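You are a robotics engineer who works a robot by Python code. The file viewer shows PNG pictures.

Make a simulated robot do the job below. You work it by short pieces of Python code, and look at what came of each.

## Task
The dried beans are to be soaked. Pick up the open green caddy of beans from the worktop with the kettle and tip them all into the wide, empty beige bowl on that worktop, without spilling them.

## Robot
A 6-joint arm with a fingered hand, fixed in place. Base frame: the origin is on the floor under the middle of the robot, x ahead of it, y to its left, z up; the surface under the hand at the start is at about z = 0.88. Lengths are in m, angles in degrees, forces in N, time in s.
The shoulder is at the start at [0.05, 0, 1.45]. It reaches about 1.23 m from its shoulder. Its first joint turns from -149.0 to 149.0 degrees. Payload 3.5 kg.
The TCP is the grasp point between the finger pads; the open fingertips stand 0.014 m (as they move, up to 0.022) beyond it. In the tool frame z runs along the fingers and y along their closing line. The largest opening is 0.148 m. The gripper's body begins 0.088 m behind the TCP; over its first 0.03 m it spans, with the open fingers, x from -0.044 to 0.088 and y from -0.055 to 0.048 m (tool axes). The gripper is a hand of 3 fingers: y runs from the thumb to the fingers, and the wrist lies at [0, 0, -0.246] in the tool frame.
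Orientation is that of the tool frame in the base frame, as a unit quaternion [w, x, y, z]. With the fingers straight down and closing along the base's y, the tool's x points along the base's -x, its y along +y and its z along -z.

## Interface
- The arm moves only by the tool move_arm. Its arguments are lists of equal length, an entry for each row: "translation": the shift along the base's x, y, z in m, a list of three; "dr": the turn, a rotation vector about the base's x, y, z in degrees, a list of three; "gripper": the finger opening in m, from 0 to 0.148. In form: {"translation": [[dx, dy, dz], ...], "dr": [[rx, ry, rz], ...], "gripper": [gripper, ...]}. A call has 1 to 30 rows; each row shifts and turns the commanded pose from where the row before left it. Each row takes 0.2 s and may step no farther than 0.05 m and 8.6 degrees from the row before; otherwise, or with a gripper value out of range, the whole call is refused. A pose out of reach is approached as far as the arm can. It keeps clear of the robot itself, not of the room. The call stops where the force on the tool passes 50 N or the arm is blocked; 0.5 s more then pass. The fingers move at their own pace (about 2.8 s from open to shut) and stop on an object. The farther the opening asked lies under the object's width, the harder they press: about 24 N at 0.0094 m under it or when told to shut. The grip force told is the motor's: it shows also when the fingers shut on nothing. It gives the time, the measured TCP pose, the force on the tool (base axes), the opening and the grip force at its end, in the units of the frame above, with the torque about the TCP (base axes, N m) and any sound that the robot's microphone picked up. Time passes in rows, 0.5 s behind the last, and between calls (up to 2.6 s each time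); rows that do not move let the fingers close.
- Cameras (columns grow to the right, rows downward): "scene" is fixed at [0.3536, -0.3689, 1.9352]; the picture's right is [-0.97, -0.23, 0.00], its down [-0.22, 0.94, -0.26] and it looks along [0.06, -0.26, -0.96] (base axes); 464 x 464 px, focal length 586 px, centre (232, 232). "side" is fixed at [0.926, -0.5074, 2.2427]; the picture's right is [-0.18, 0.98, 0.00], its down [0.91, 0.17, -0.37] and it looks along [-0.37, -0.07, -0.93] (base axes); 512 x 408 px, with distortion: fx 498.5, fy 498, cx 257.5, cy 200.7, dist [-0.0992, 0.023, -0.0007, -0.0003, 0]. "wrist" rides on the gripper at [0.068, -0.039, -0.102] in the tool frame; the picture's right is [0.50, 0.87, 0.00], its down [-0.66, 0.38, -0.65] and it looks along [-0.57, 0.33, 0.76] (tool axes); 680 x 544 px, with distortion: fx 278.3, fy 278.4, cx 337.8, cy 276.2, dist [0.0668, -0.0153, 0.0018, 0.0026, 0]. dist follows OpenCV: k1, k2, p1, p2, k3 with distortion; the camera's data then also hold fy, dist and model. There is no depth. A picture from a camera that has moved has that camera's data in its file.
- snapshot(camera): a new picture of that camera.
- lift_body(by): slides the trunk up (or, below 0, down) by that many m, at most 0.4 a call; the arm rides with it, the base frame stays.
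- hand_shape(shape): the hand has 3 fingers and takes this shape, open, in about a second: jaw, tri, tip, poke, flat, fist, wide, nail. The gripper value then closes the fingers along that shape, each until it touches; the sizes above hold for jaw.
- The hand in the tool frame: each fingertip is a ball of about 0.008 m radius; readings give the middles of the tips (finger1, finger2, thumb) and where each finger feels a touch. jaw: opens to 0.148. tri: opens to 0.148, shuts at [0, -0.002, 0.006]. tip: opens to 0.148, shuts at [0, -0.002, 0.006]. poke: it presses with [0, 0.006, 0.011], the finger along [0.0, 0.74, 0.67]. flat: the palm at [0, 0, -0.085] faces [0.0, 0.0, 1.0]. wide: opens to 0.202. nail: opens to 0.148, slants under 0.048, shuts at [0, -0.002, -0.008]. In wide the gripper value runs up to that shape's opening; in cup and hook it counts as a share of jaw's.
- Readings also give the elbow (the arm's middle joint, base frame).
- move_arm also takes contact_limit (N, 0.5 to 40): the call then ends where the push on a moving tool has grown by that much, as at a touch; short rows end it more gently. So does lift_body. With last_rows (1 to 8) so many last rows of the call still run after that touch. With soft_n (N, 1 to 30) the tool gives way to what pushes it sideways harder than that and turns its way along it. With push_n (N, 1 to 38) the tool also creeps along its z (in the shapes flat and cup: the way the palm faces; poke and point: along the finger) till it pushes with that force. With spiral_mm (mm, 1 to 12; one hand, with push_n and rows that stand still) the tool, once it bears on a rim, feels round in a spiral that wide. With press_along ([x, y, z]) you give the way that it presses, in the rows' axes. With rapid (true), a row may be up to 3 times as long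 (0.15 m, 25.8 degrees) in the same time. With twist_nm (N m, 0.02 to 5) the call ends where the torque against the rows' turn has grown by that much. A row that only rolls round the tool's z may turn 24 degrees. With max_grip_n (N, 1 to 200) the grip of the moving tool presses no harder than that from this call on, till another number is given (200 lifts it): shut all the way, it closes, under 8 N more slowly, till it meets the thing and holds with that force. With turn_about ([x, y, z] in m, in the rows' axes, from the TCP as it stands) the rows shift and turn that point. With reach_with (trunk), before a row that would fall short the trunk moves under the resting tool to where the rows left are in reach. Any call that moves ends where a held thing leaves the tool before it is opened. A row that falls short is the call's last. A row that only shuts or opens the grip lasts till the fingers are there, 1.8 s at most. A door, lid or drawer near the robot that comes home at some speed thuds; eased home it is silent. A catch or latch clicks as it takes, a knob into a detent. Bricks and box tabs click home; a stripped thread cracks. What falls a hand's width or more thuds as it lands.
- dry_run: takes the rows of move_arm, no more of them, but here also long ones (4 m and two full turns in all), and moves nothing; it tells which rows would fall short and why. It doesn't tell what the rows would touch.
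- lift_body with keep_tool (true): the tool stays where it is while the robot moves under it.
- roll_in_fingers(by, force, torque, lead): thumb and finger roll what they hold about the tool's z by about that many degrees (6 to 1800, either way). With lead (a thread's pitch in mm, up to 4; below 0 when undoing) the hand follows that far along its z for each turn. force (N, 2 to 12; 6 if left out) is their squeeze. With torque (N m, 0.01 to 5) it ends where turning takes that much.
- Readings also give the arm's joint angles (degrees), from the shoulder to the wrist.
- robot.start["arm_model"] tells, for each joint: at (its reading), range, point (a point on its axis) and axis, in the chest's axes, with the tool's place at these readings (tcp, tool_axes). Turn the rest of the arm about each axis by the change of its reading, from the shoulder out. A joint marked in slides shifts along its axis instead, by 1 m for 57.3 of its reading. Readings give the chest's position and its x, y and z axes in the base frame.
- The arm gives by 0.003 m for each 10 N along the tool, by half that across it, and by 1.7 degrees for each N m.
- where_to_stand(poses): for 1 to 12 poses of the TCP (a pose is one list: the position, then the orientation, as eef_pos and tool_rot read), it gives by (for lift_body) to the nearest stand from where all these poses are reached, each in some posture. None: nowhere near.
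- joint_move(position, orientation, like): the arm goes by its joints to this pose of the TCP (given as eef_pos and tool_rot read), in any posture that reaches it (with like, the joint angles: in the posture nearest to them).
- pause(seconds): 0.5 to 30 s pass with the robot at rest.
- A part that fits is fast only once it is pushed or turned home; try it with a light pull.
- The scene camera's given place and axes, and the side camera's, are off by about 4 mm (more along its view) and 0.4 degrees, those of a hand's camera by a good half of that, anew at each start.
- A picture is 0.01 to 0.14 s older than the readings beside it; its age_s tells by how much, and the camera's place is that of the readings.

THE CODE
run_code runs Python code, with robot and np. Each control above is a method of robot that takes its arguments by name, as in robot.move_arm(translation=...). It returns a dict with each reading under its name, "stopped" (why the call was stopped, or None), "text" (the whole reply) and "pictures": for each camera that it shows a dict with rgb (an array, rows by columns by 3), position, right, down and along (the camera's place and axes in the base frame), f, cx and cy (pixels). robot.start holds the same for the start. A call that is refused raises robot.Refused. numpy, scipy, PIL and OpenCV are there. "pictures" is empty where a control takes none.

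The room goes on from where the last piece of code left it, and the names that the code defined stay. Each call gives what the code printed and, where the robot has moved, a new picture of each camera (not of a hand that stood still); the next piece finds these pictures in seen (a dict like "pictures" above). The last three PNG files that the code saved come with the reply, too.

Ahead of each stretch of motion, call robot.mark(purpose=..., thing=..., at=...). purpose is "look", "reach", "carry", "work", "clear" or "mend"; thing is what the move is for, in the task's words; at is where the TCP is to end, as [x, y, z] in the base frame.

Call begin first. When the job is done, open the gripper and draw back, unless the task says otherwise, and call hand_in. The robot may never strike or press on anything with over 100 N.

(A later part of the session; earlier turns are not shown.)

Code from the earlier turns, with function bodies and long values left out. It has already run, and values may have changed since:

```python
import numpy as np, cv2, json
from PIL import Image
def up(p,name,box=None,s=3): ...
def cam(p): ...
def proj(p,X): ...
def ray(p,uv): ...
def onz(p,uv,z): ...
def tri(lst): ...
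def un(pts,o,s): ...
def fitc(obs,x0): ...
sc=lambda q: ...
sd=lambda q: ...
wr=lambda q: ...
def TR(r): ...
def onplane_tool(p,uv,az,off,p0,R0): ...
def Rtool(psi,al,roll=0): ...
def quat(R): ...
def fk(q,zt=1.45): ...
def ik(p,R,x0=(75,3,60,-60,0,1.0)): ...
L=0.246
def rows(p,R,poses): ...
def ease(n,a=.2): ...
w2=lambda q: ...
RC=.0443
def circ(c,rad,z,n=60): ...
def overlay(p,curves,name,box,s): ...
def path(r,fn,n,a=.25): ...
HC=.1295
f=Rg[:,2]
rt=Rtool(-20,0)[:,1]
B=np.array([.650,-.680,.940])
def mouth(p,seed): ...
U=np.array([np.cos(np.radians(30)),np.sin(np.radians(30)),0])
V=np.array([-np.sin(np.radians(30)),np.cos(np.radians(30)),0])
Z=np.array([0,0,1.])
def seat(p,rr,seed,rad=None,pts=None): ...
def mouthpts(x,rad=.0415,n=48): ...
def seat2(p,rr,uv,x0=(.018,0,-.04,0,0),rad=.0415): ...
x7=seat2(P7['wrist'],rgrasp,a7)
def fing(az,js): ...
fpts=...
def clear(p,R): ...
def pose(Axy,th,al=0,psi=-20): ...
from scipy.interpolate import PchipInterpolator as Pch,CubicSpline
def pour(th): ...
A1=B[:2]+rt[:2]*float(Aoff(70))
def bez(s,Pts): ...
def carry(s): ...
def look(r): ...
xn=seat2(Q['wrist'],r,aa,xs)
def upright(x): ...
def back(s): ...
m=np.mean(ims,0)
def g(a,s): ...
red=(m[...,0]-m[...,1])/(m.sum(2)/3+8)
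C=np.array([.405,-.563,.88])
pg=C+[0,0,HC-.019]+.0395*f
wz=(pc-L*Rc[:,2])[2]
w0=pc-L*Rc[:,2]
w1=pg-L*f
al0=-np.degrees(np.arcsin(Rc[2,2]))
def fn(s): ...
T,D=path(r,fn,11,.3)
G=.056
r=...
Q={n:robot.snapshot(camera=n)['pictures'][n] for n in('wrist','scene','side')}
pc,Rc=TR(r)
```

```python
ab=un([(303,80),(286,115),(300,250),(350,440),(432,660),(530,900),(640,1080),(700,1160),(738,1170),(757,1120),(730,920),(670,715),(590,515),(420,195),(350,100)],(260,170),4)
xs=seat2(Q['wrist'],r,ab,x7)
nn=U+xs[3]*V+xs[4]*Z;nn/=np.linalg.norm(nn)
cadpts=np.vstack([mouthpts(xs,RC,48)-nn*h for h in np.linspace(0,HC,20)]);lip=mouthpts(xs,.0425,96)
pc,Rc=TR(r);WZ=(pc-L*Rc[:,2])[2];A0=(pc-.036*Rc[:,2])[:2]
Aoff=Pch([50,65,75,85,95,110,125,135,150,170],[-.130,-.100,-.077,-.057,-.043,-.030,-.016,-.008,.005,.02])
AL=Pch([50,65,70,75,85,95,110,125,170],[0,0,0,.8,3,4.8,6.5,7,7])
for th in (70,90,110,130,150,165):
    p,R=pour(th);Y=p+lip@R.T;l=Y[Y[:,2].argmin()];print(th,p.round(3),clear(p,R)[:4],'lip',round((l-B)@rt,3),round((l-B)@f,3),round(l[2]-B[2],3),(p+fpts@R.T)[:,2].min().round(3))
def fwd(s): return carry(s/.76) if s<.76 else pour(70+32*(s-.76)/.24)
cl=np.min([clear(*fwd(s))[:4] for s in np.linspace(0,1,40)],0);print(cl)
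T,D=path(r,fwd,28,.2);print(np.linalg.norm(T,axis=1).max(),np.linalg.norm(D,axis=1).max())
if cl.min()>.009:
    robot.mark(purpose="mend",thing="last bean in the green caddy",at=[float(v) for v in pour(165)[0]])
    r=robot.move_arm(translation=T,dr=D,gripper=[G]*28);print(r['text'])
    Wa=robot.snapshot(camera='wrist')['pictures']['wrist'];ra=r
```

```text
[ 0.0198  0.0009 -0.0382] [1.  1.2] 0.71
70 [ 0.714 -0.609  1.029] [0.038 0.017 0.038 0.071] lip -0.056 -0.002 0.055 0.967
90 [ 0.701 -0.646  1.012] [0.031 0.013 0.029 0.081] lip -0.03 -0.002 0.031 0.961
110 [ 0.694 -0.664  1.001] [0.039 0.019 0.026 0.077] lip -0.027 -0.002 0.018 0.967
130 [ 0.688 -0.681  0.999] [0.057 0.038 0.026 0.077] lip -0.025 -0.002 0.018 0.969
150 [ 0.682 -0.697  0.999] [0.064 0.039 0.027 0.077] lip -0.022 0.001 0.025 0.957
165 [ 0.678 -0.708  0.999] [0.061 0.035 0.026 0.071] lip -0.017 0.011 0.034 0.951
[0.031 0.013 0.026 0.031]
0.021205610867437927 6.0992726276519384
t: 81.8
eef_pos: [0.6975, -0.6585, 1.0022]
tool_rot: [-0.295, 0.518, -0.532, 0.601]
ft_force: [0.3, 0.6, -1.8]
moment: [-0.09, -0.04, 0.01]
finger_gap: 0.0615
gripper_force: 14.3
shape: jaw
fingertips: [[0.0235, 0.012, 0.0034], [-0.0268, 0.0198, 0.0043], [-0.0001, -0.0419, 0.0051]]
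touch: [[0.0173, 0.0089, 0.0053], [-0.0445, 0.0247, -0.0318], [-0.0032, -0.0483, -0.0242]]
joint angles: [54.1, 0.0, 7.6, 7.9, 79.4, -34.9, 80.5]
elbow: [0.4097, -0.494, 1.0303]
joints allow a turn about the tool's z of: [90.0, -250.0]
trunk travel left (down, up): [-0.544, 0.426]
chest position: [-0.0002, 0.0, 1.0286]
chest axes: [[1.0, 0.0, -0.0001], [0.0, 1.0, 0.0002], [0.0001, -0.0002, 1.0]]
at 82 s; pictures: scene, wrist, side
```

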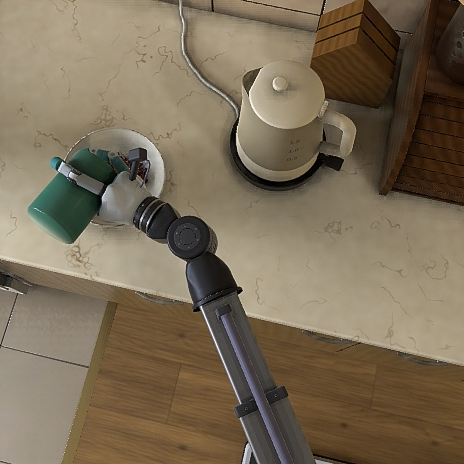

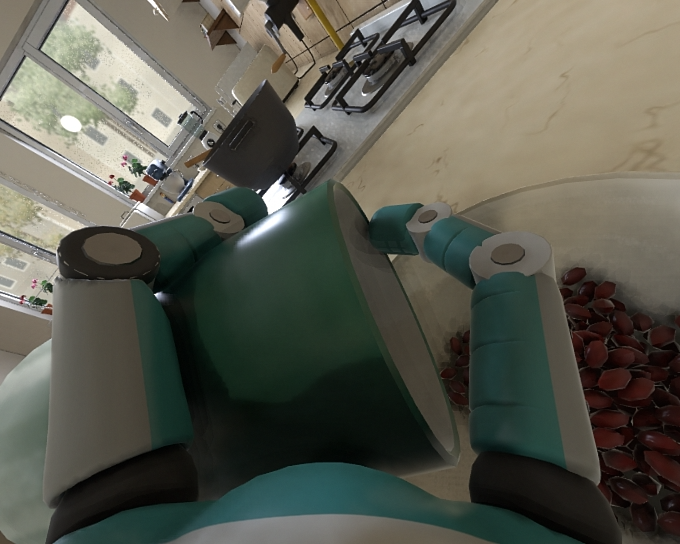

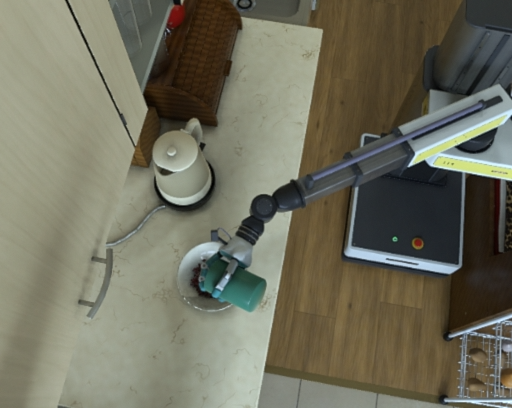

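```python
ths=[104,106,108,110,112,114,116,118,121,124,128,132,137,142,148,154,160,165,168,168,161,168,161,168,168,168]
pc,Rc=TR(r);T,D=rows(pc,Rc,[pour(th) for th in ths]);print(np.linalg.norm(D,axis=1).max())
r=robot.move_arm(translation=T,dr=D,gripper=[G]*len(T));print(r['text'])
Q=look(r)
```

```text
6.999999999999992
t: 87.3
eef_pos: [0.6757, -0.7083, 0.9994]
tool_rot: [0.569, -0.14, 0.734, -0.343]
ft_force: [0.5, -0.5, -1.4]
mean force: [-0.21, -0.01, -1.58]
moment: [-0.02, -0.05, 0.02]
finger_gap: 0.0619
gripper_force: 14.1
shape: jaw
fingertips: [[0.0202, 0.0099, 0.0021], [-0.0289, 0.0185, 0.0037], [-0.0001, -0.0419, 0.0051]]
touch: [[0.0169, 0.0083, 0.0064], [-0.045, 0.0234, -0.0295], [-0.0027, -0.0488, -0.0249]]
joint angles: [57.5, 0.0, 8.5, 8.7, 78.8, -37.8, 147.0]
elbow: [0.3937, -0.5397, 1.0275]
joints allow a turn about the tool's z of: [20.0, -320.0]
trunk travel left (down, up): [-0.544, 0.426]
chest position: [-0.0002, -0.0001, 1.028]
chest axes: [[1.0, 0.0, -0.0001], [0.0, 1.0, 0.0002], [0.0001, -0.0002, 1.0]]
at 87 s; pictures: scene, wrist, side, a.png, b.png, c.png
```

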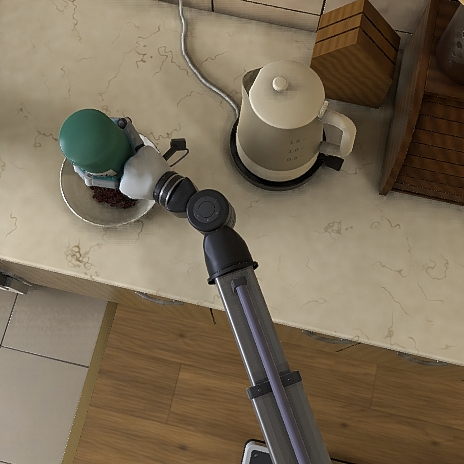

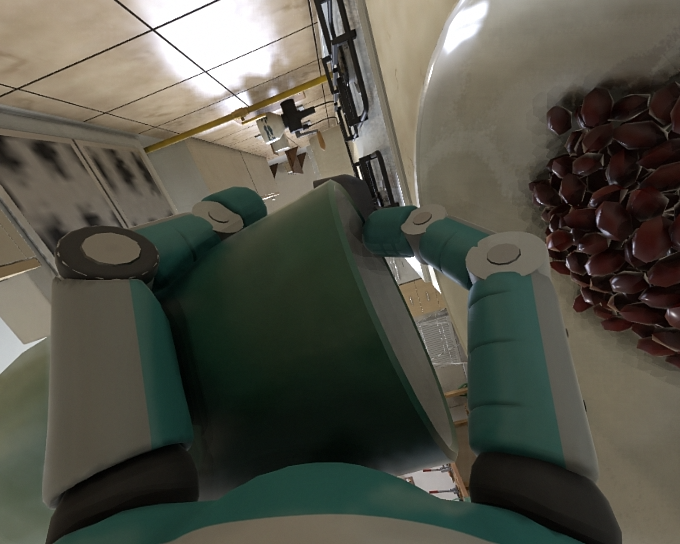

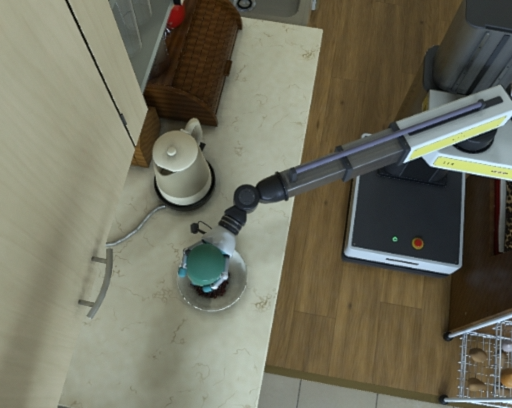

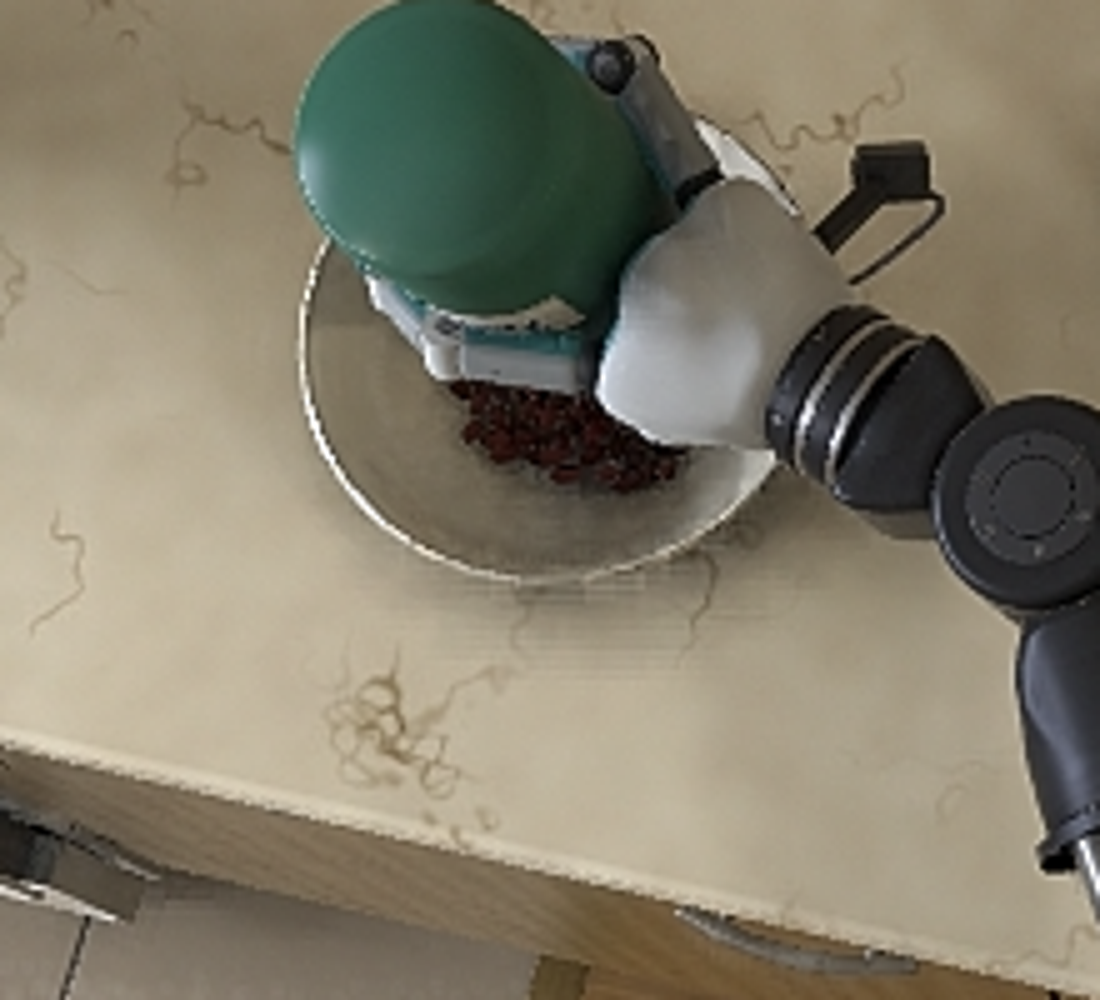

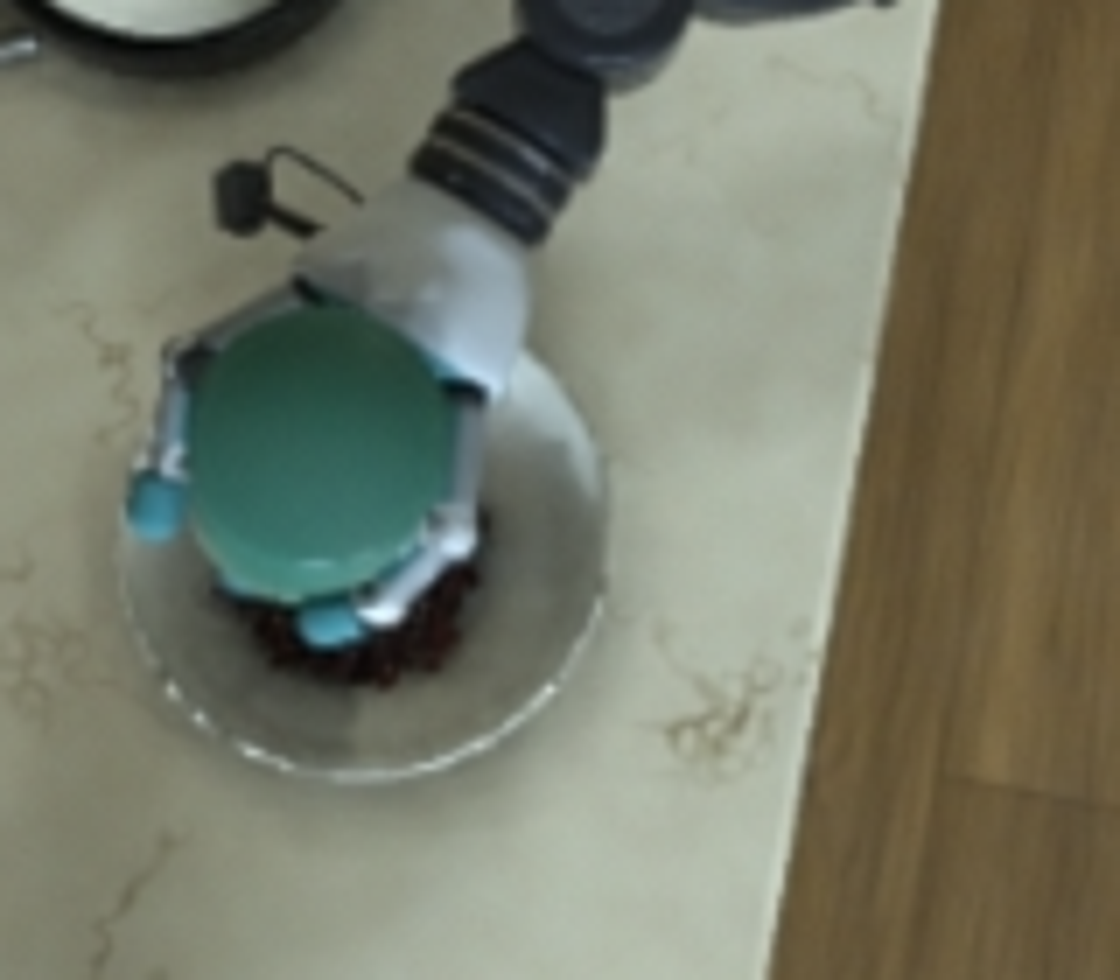

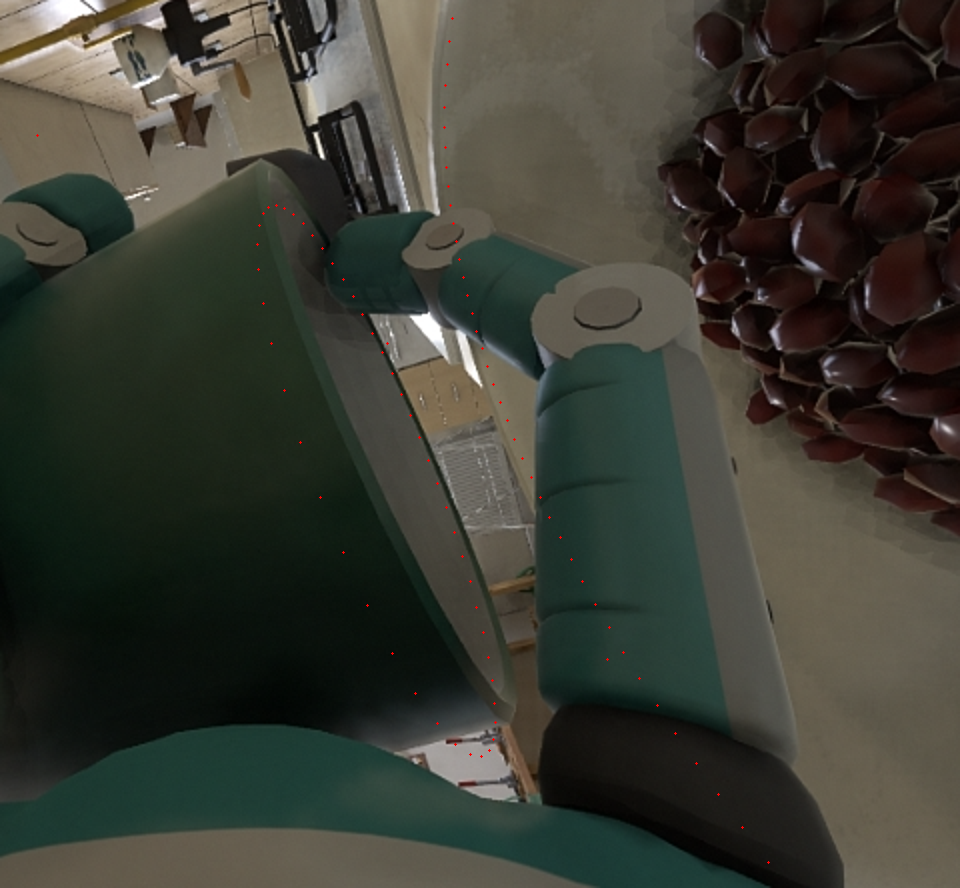

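```python
ac=un([(270,180),(268,205),(285,270),(330,385),(385,510),(440,620),(485,690),(503,700),(503,665),(470,560),(425,440),(370,320),(320,240),(290,195)],(200,100),2)
xn=seat2(Q['wrist'],r,ac,xs)
pt,Rt,oo,foot=upright(xn);print(pt,oo)
Ae=(pt-.036*Rt[:,2])[:2]
def back(s):
    if s<.5: return pour(168-98*s/.5)
    u=(s-.5)/.5
    return pose(bez(1-u,[Ae,Ae+[.10,.03],A1-rt[:2]*.085-f[:2]*.04,A1]),70+(oo[1]-70)*u,oo[0]*u*u*(3-2*u))
nn=U+xn[3]*V+xn[4]*Z;nn/=np.linalg.norm(nn)
cadpts=np.vstack([mouthpts(xn,RC,48)-nn*h for h in np.linspace(0,HC,20)])
cl=np.min([clear(*back(s))[:4] for s in np.linspace(0,1,40)],0);print(cl)
SS=.90
T,D=path(r,lambda s:back(s*SS),30,.15);print(np.linalg.norm(T,axis=1).max(),np.linalg.norm(D,axis=1).max())
if cl.min()>.009 and np.abs(oo).max()<12:
    robot.mark(purpose="carry",thing="emptied green caddy",at=[float(v) for v in pt])
    r=robot.move_arm(translation=T,dr=D,gripper=[G]*30);print(r['text'])
    Q={n:robot.snapshot(camera=n)['pictures'][n] for n in('wrist','scene','side')}
    m2=np.mean([robot.snapshot(camera='scene')['pictures']['scene']['rgb'].astype(float) for _ in range(4)],0)
    Image.fromarray(g(m2[210:320,140:250],9)).save('a.png')
    Image.fromarray(np.hstack([g(m[135:220,78:163],8),g(m2[135:220,78:163],8)])).save('b.png')
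    up(Q['wrist'],'c.png',(260,160,480,500),4)
```

```text
[ 0.0219 -0.0008 -0.0337] [1.9 4.7] 0.75
[ 0.43475828 -0.57559158  0.99054594] [-4.72861217 -1.8887422 ]
[0.034 0.013 0.026 0.045]
0.02575213879060615 7.064318008023569
t: 93.8
eef_pos: [0.5037, -0.5598, 1.0472]
tool_rot: [0.237, 0.679, -0.014, 0.695]
ft_force: [-0.3, -0.4, -1.1]
moment: [-0.04, -0.03, -0.01]
finger_gap: 0.0614
gripper_force: 14.1
shape: jaw
fingertips: [[0.0226, 0.0097, 0.0027], [-0.0289, 0.0185, 0.0037], [-0.0001, -0.0419, 0.0051]]
touch: [[0.0164, 0.0079, 0.0054], [-0.045, 0.023, -0.0302], [-0.0027, -0.0492, -0.0247]]
joint angles: [64.8, 0.0, 2.3, 2.5, 96.3, -45.0, -22.1]
elbow: [0.2292, -0.3849, 1.03]
joints allow a turn about the tool's z of: [190.0, -150.0]
trunk travel left (down, up): [-0.544, 0.426]
chest position: [-0.0002, 0.0, 1.028]
chest axes: [[1.0, 0.0, -0.0001], [0.0, 1.0, 0.0001], [0.0001, -0.0001, 1.0]]
at 94 s; pictures: scene, wrist, side, a.png, b.png, c.png
```

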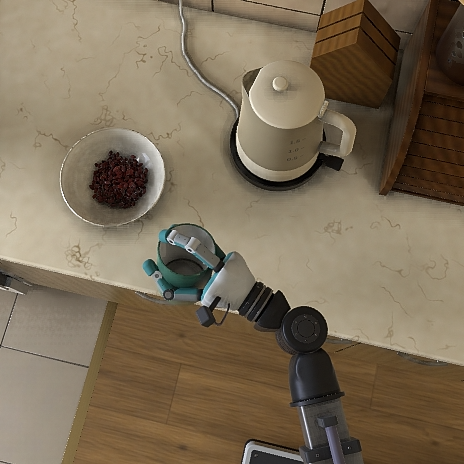

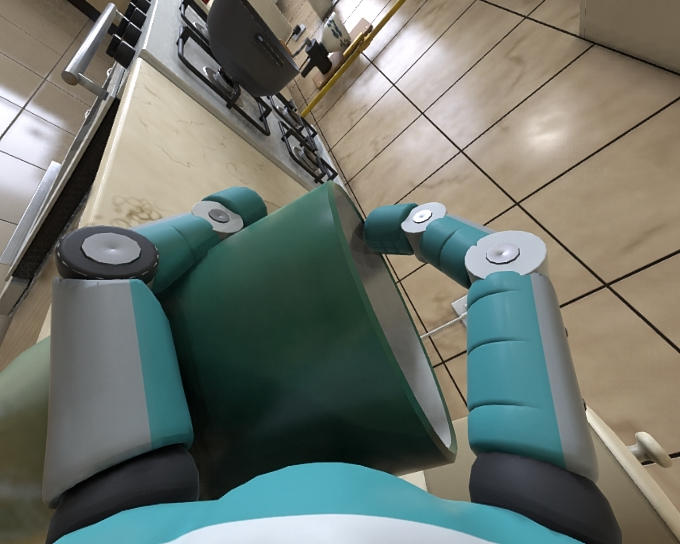

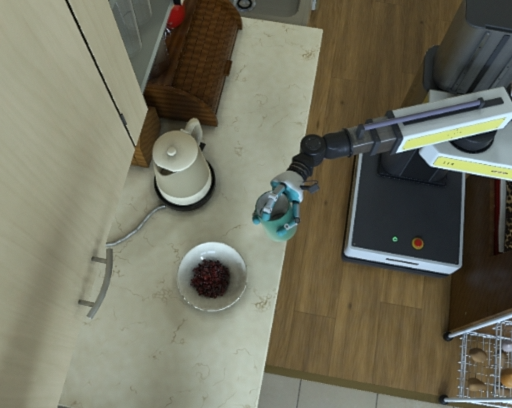

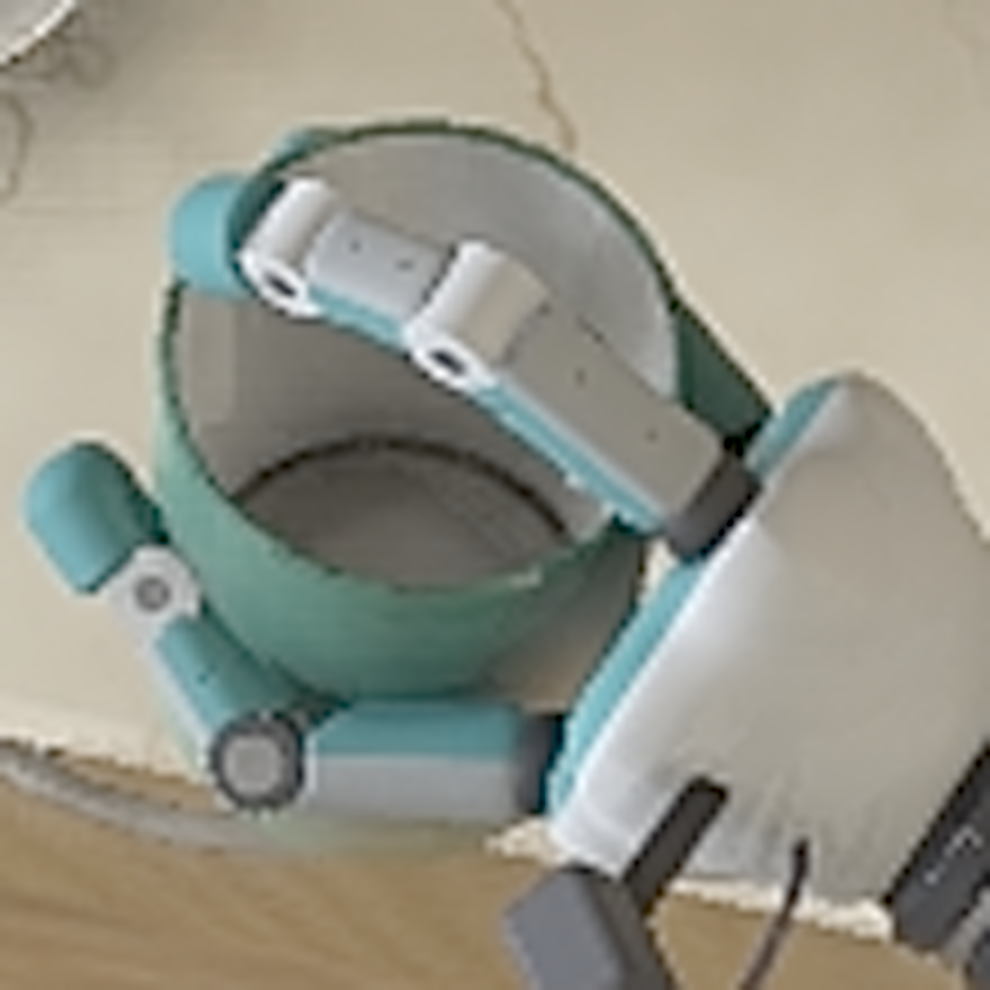

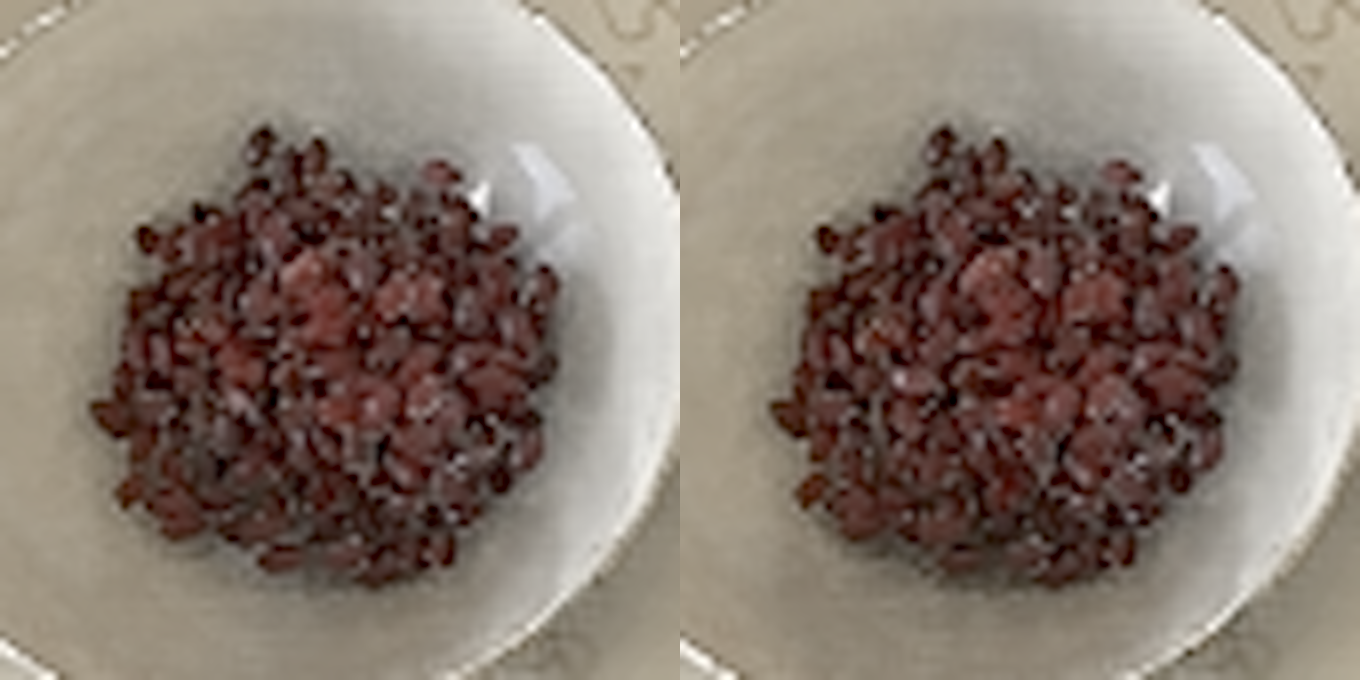

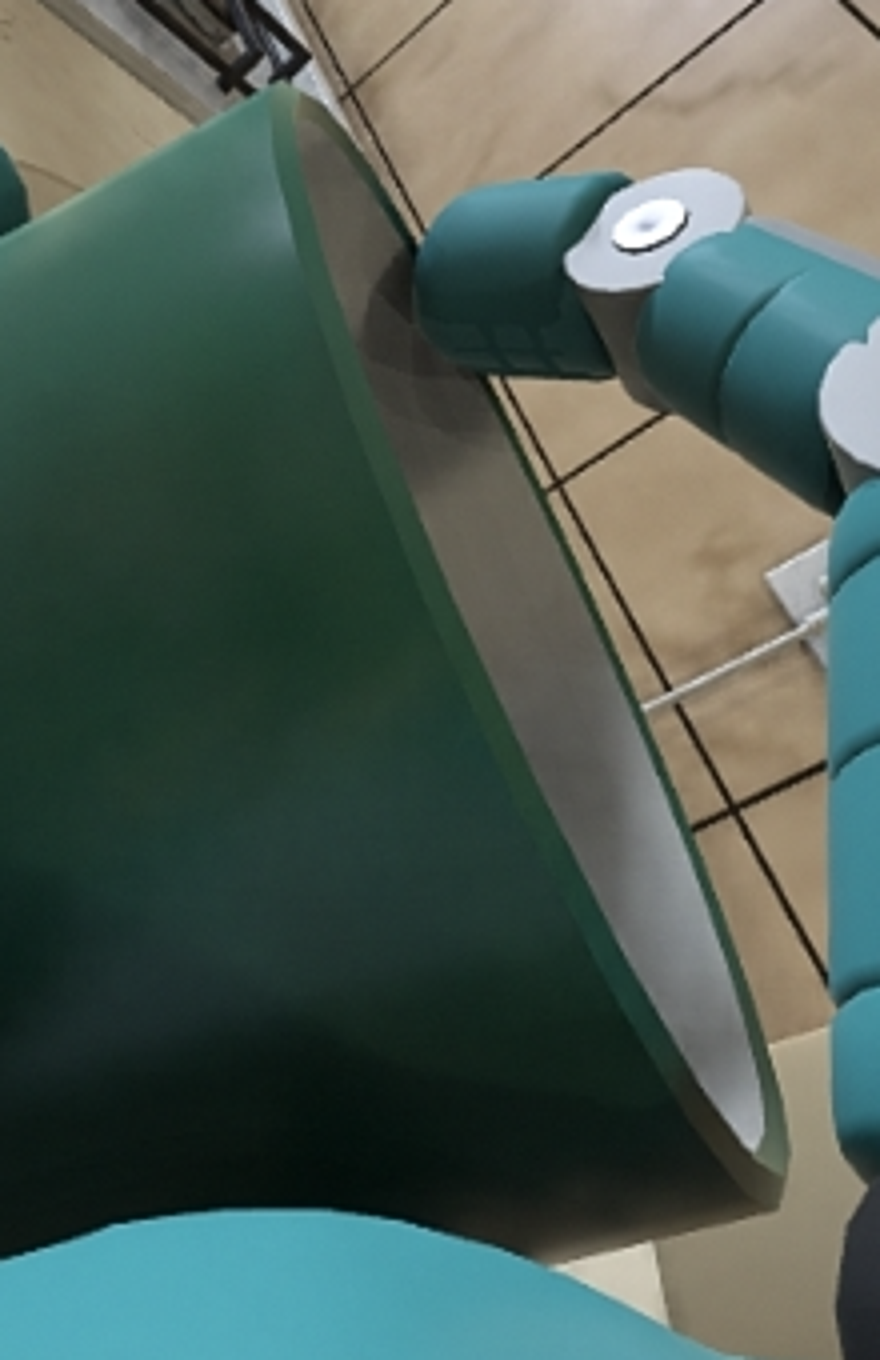

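```python
T,D=path(r,lambda s:back(SS+(1-SS)*s),7,.4)
r=robot.move_arm(translation=T,dr=D,gripper=[G]*7);print(r['text'])
r=robot.lift_body(by=float(pt[2]-r['eef_pos'][2]-.005),contact_limit=3);print(r['text'],pt)
```

```text
t: 95.5
eef_pos: [0.4326, -0.5767, 1.049]
tool_rot: [0.322, 0.673, 0.067, 0.663]
ft_force: [-0.2, -0.4, -1.7]
moment: [-0.04, -0.03, 0.0]
finger_gap: 0.0614
gripper_force: 13.9
shape: jaw
fingertips: [[0.0211, 0.0113, 0.0034], [-0.0289, 0.0185, 0.0037], [-0.0001, -0.0419, 0.0051]]
touch: [[0.0171, 0.0075, 0.0064], [-0.0447, 0.0223, -0.0299], [-0.0025, -0.0487, -0.0247]]
joint angles: [72.7, 0.0, 2.0, 2.2, 96.2, -52.7, -35.3]
elbow: [0.1705, -0.3925, 1.0281]
joints allow a turn about the tool's z of: [200.0, -130.0]
trunk travel left (down, up): [-0.544, 0.426]
chest position: [-0.0003, 0.0, 1.0284]
chest axes: [[1.0, 0.0, 0.0], [0.0, 1.0, 0.0001], [0.0, -0.0001, 1.0]]
t: 99.8
eef_pos: [0.4315, -0.5744, 0.9916]
tool_rot: [0.319, 0.676, 0.069, 0.661]
ft_force: [0.2, 0.5, 1.0]
moment: [0.12, -0.14, -0.03]
finger_gap: 0.0611
gripper_force: 14.1
shape: jaw
fingertips: [[0.0212, 0.0107, 0.0012], [-0.0268, 0.0194, 0.0041], [-0.0001, -0.0419, 0.0051]]
touch: [[0.0171, 0.0088, 0.0061], [-0.0384, 0.0192, -0.0658], [-0.0036, -0.0485, -0.0243]]
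joint angles: [72.7, 0.0, 2.0, 2.2, 95.6, -52.7, -35.0]
elbow: [0.1714, -0.3938, 0.9746]
trunk travel left (down, up): [-0.486, 0.484]
chest position: [-0.0013, 0.0002, 0.9711]
chest axes: [[1.0, 0.0, 0.0], [0.0, 1.0, -0.0001], [0.0, 0.0001, 1.0]]
stopped: the force on the tool changed by as much as was asked; the commanded pose is now the measured one [ 0.43475828 -0.57559158  0.99054594]
at 100 s; pictures: scene, wrist, side
```

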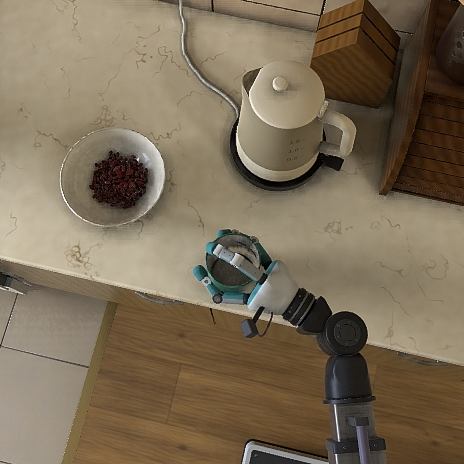

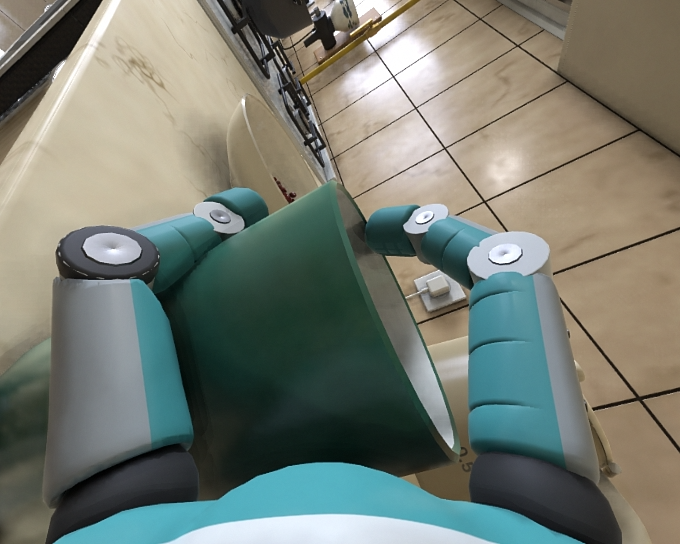

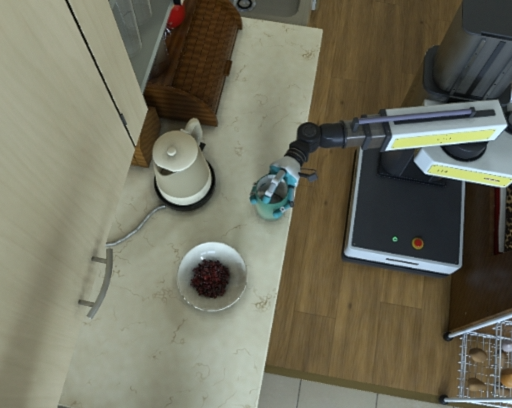

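```python
pc,Rc=TR(r)
dv=-.112*f
robot.mark(purpose="clear",thing="emptied green caddy",at=[float(v) for v in pc+dv+[0,0,.16]])
r=robot.move_arm(translation=[[0,0,0]],dr=[[0,0,0]],gripper=[.148]);print(r['finger_gap'],r['stopped'])
if r['finger_gap']>.135:
    pc,Rc=TR(r);T,D=path(r,lambda s:(pc+dv*s,Rc),10,.3)
    r=robot.move_arm(translation=T,dr=D,gripper=[.148]*10);print(r['eef_pos'],r['stopped'])
    if r['stopped'] is None:
        r=robot.lift_body(by=0.16);print(r['text'])
Q={n:robot.snapshot(camera=n)['pictures'][n] for n in('wrist','scene','side')}
m3=np.mean([robot.snapshot(camera='scene')['pictures']['scene']['rgb'].astype(float) for _ in range(4)],0)
up(Q['scene'],'a.png',(0,0,400,400),3);up(Q['side'],'b.png',(60,100,360,408),4)
Image.fromarray(np.hstack([g(m3[228:302,198:268],10),g(m[228:302,195:265],10)])).save('c.png')
```

```text
0.1464 None
[0.3292, -0.5367, 0.9911] None
t: 107.2
eef_pos: [0.3279, -0.5372, 1.1504]
tool_rot: [0.322, 0.673, 0.07, 0.663]
ft_force: [-1.0, 0.1, 0.1]
moment: [-0.01, 0.0, 0.02]
finger_gap: 0.1464
gripper_force: 0.0
shape: jaw
fingertips: [[0.0708, 0.0414, 0.0057], [-0.0715, 0.0416, 0.0059], [0.0, -0.0817, 0.006]]
joint angles: [83.9, 0.0, 0.4, 0.5, 95.5, -63.9, -34.2]
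elbow: [0.0879, -0.3517, 1.1308]
trunk travel left (down, up): [-0.646, 0.324]
chest position: [-0.0008, 0.0007, 1.1311]
chest axes: [[1.0, 0.0, 0.0], [0.0, 1.0, 0.0001], [0.0, -0.0001, 1.0]]
at 107 s; pictures: scene, wrist, side, a.png, b.png, c.png
```

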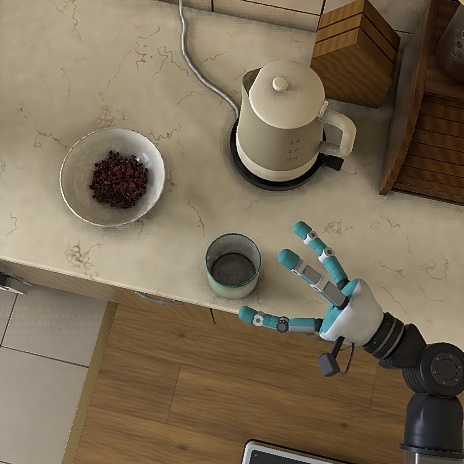

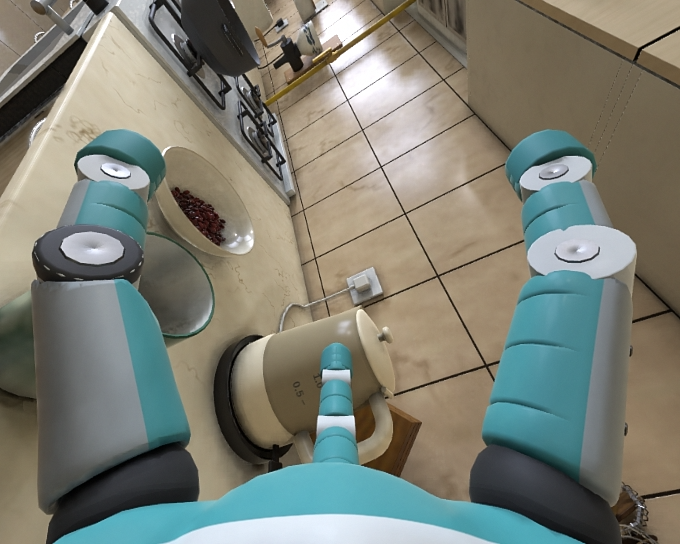

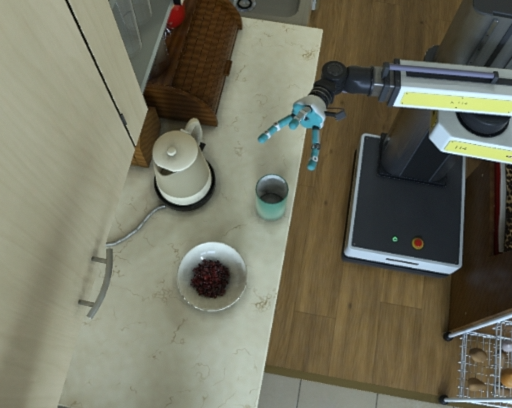

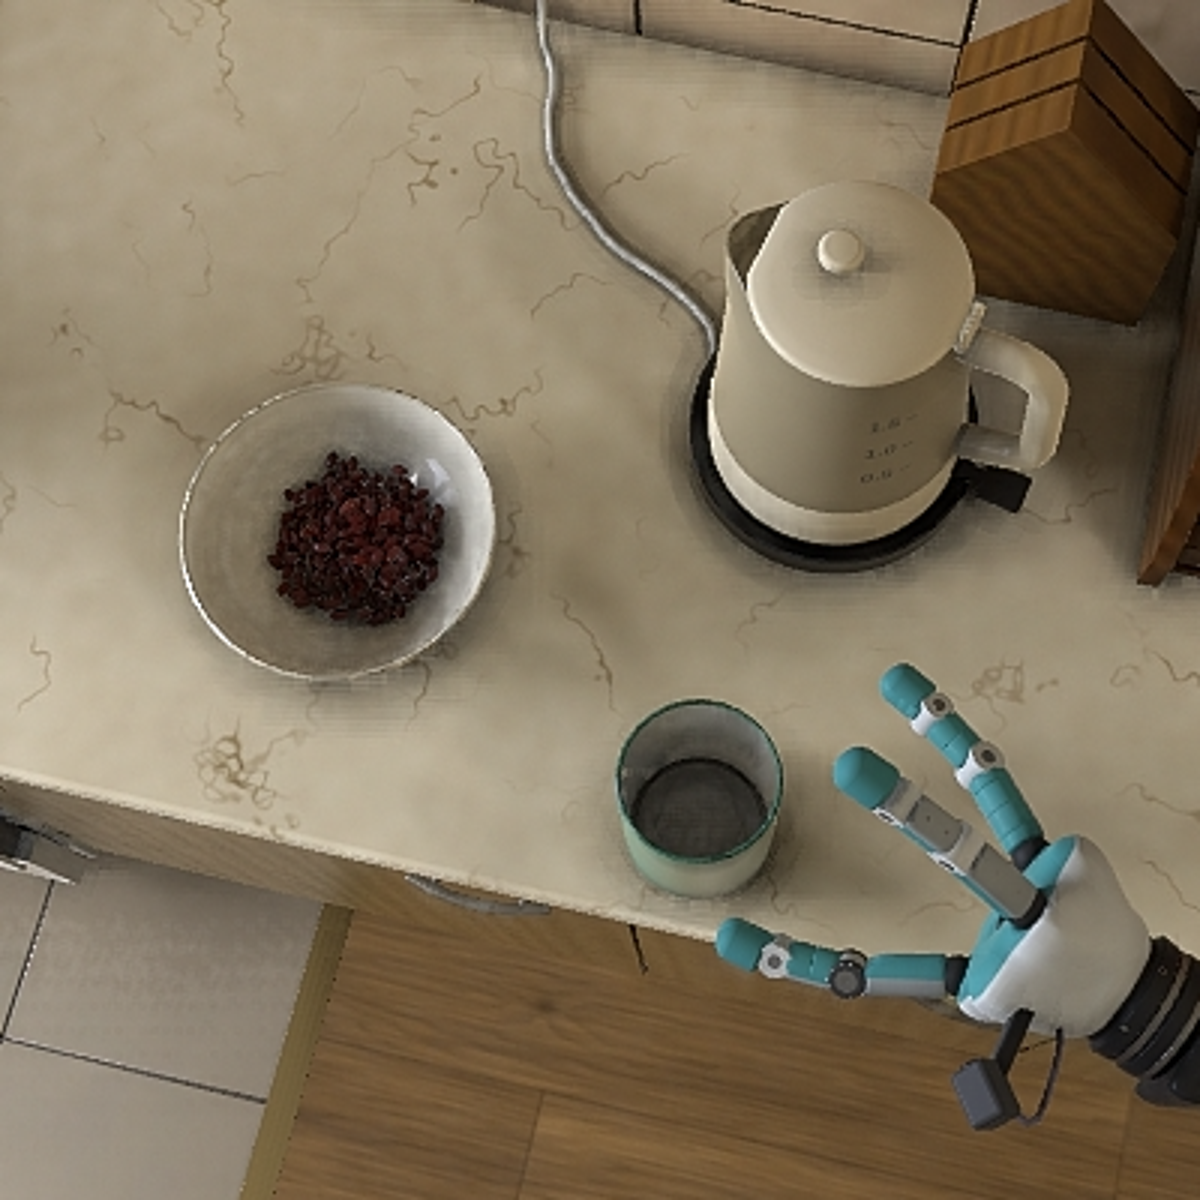

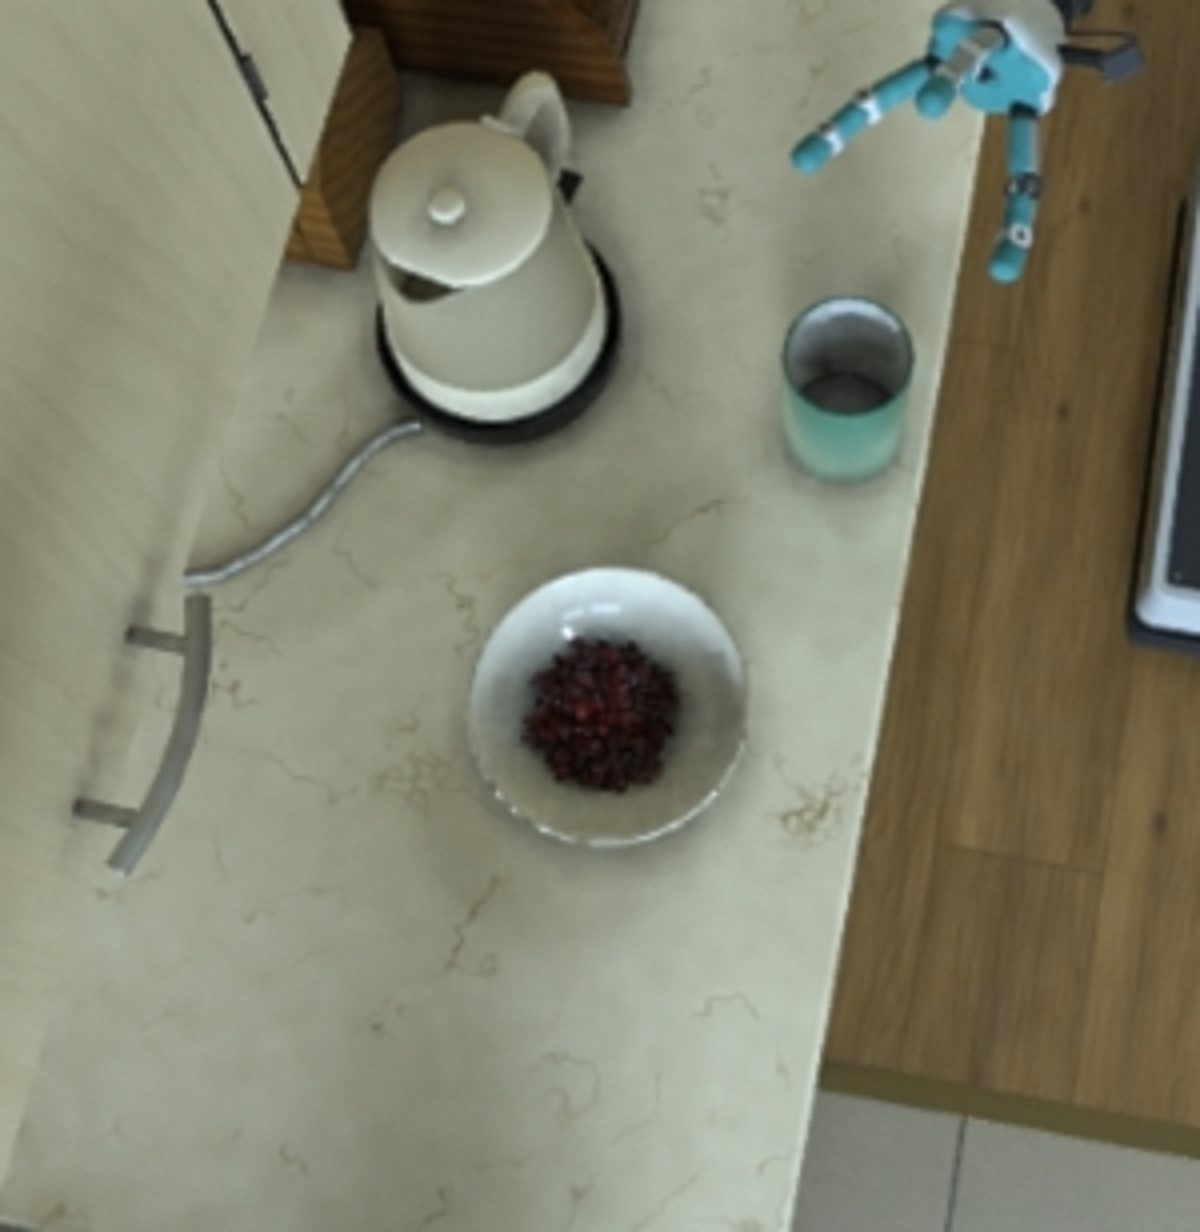

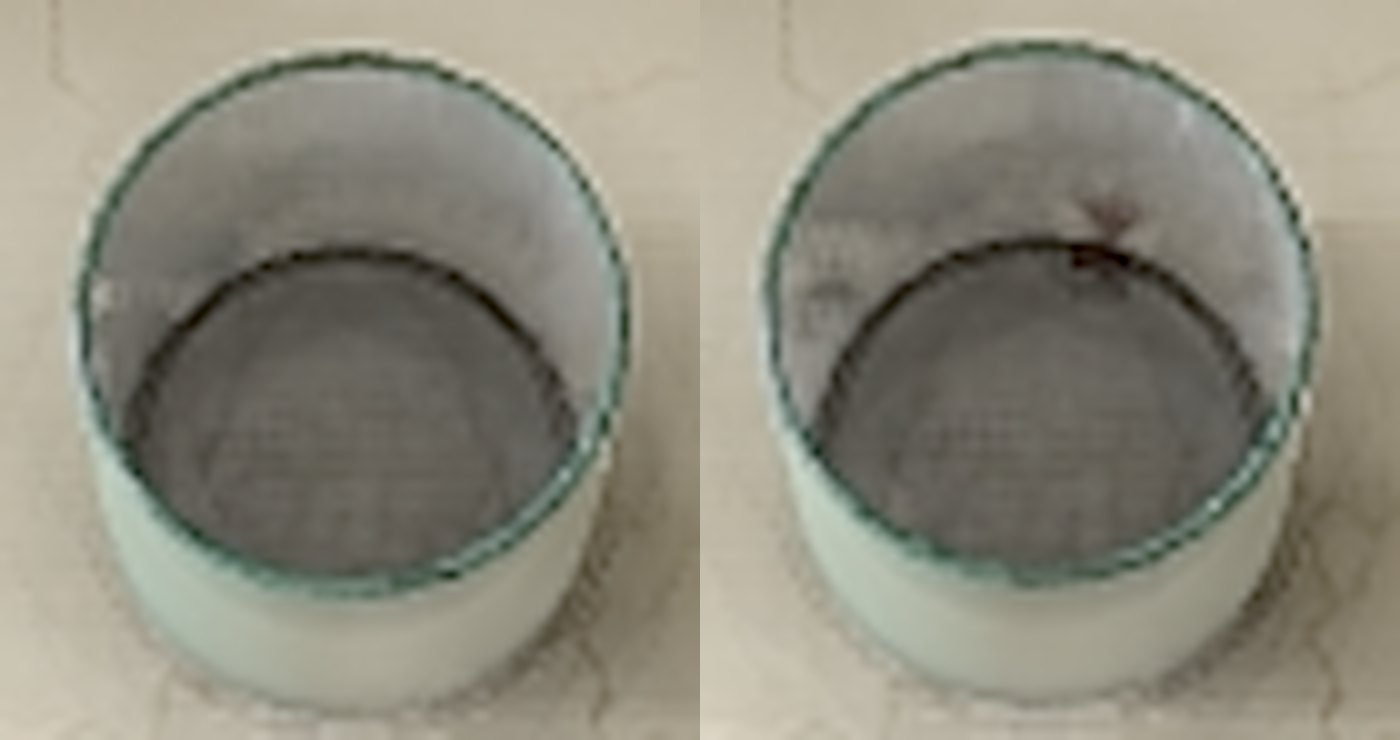

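Request:
hand_in()

```text
Handed in.
```

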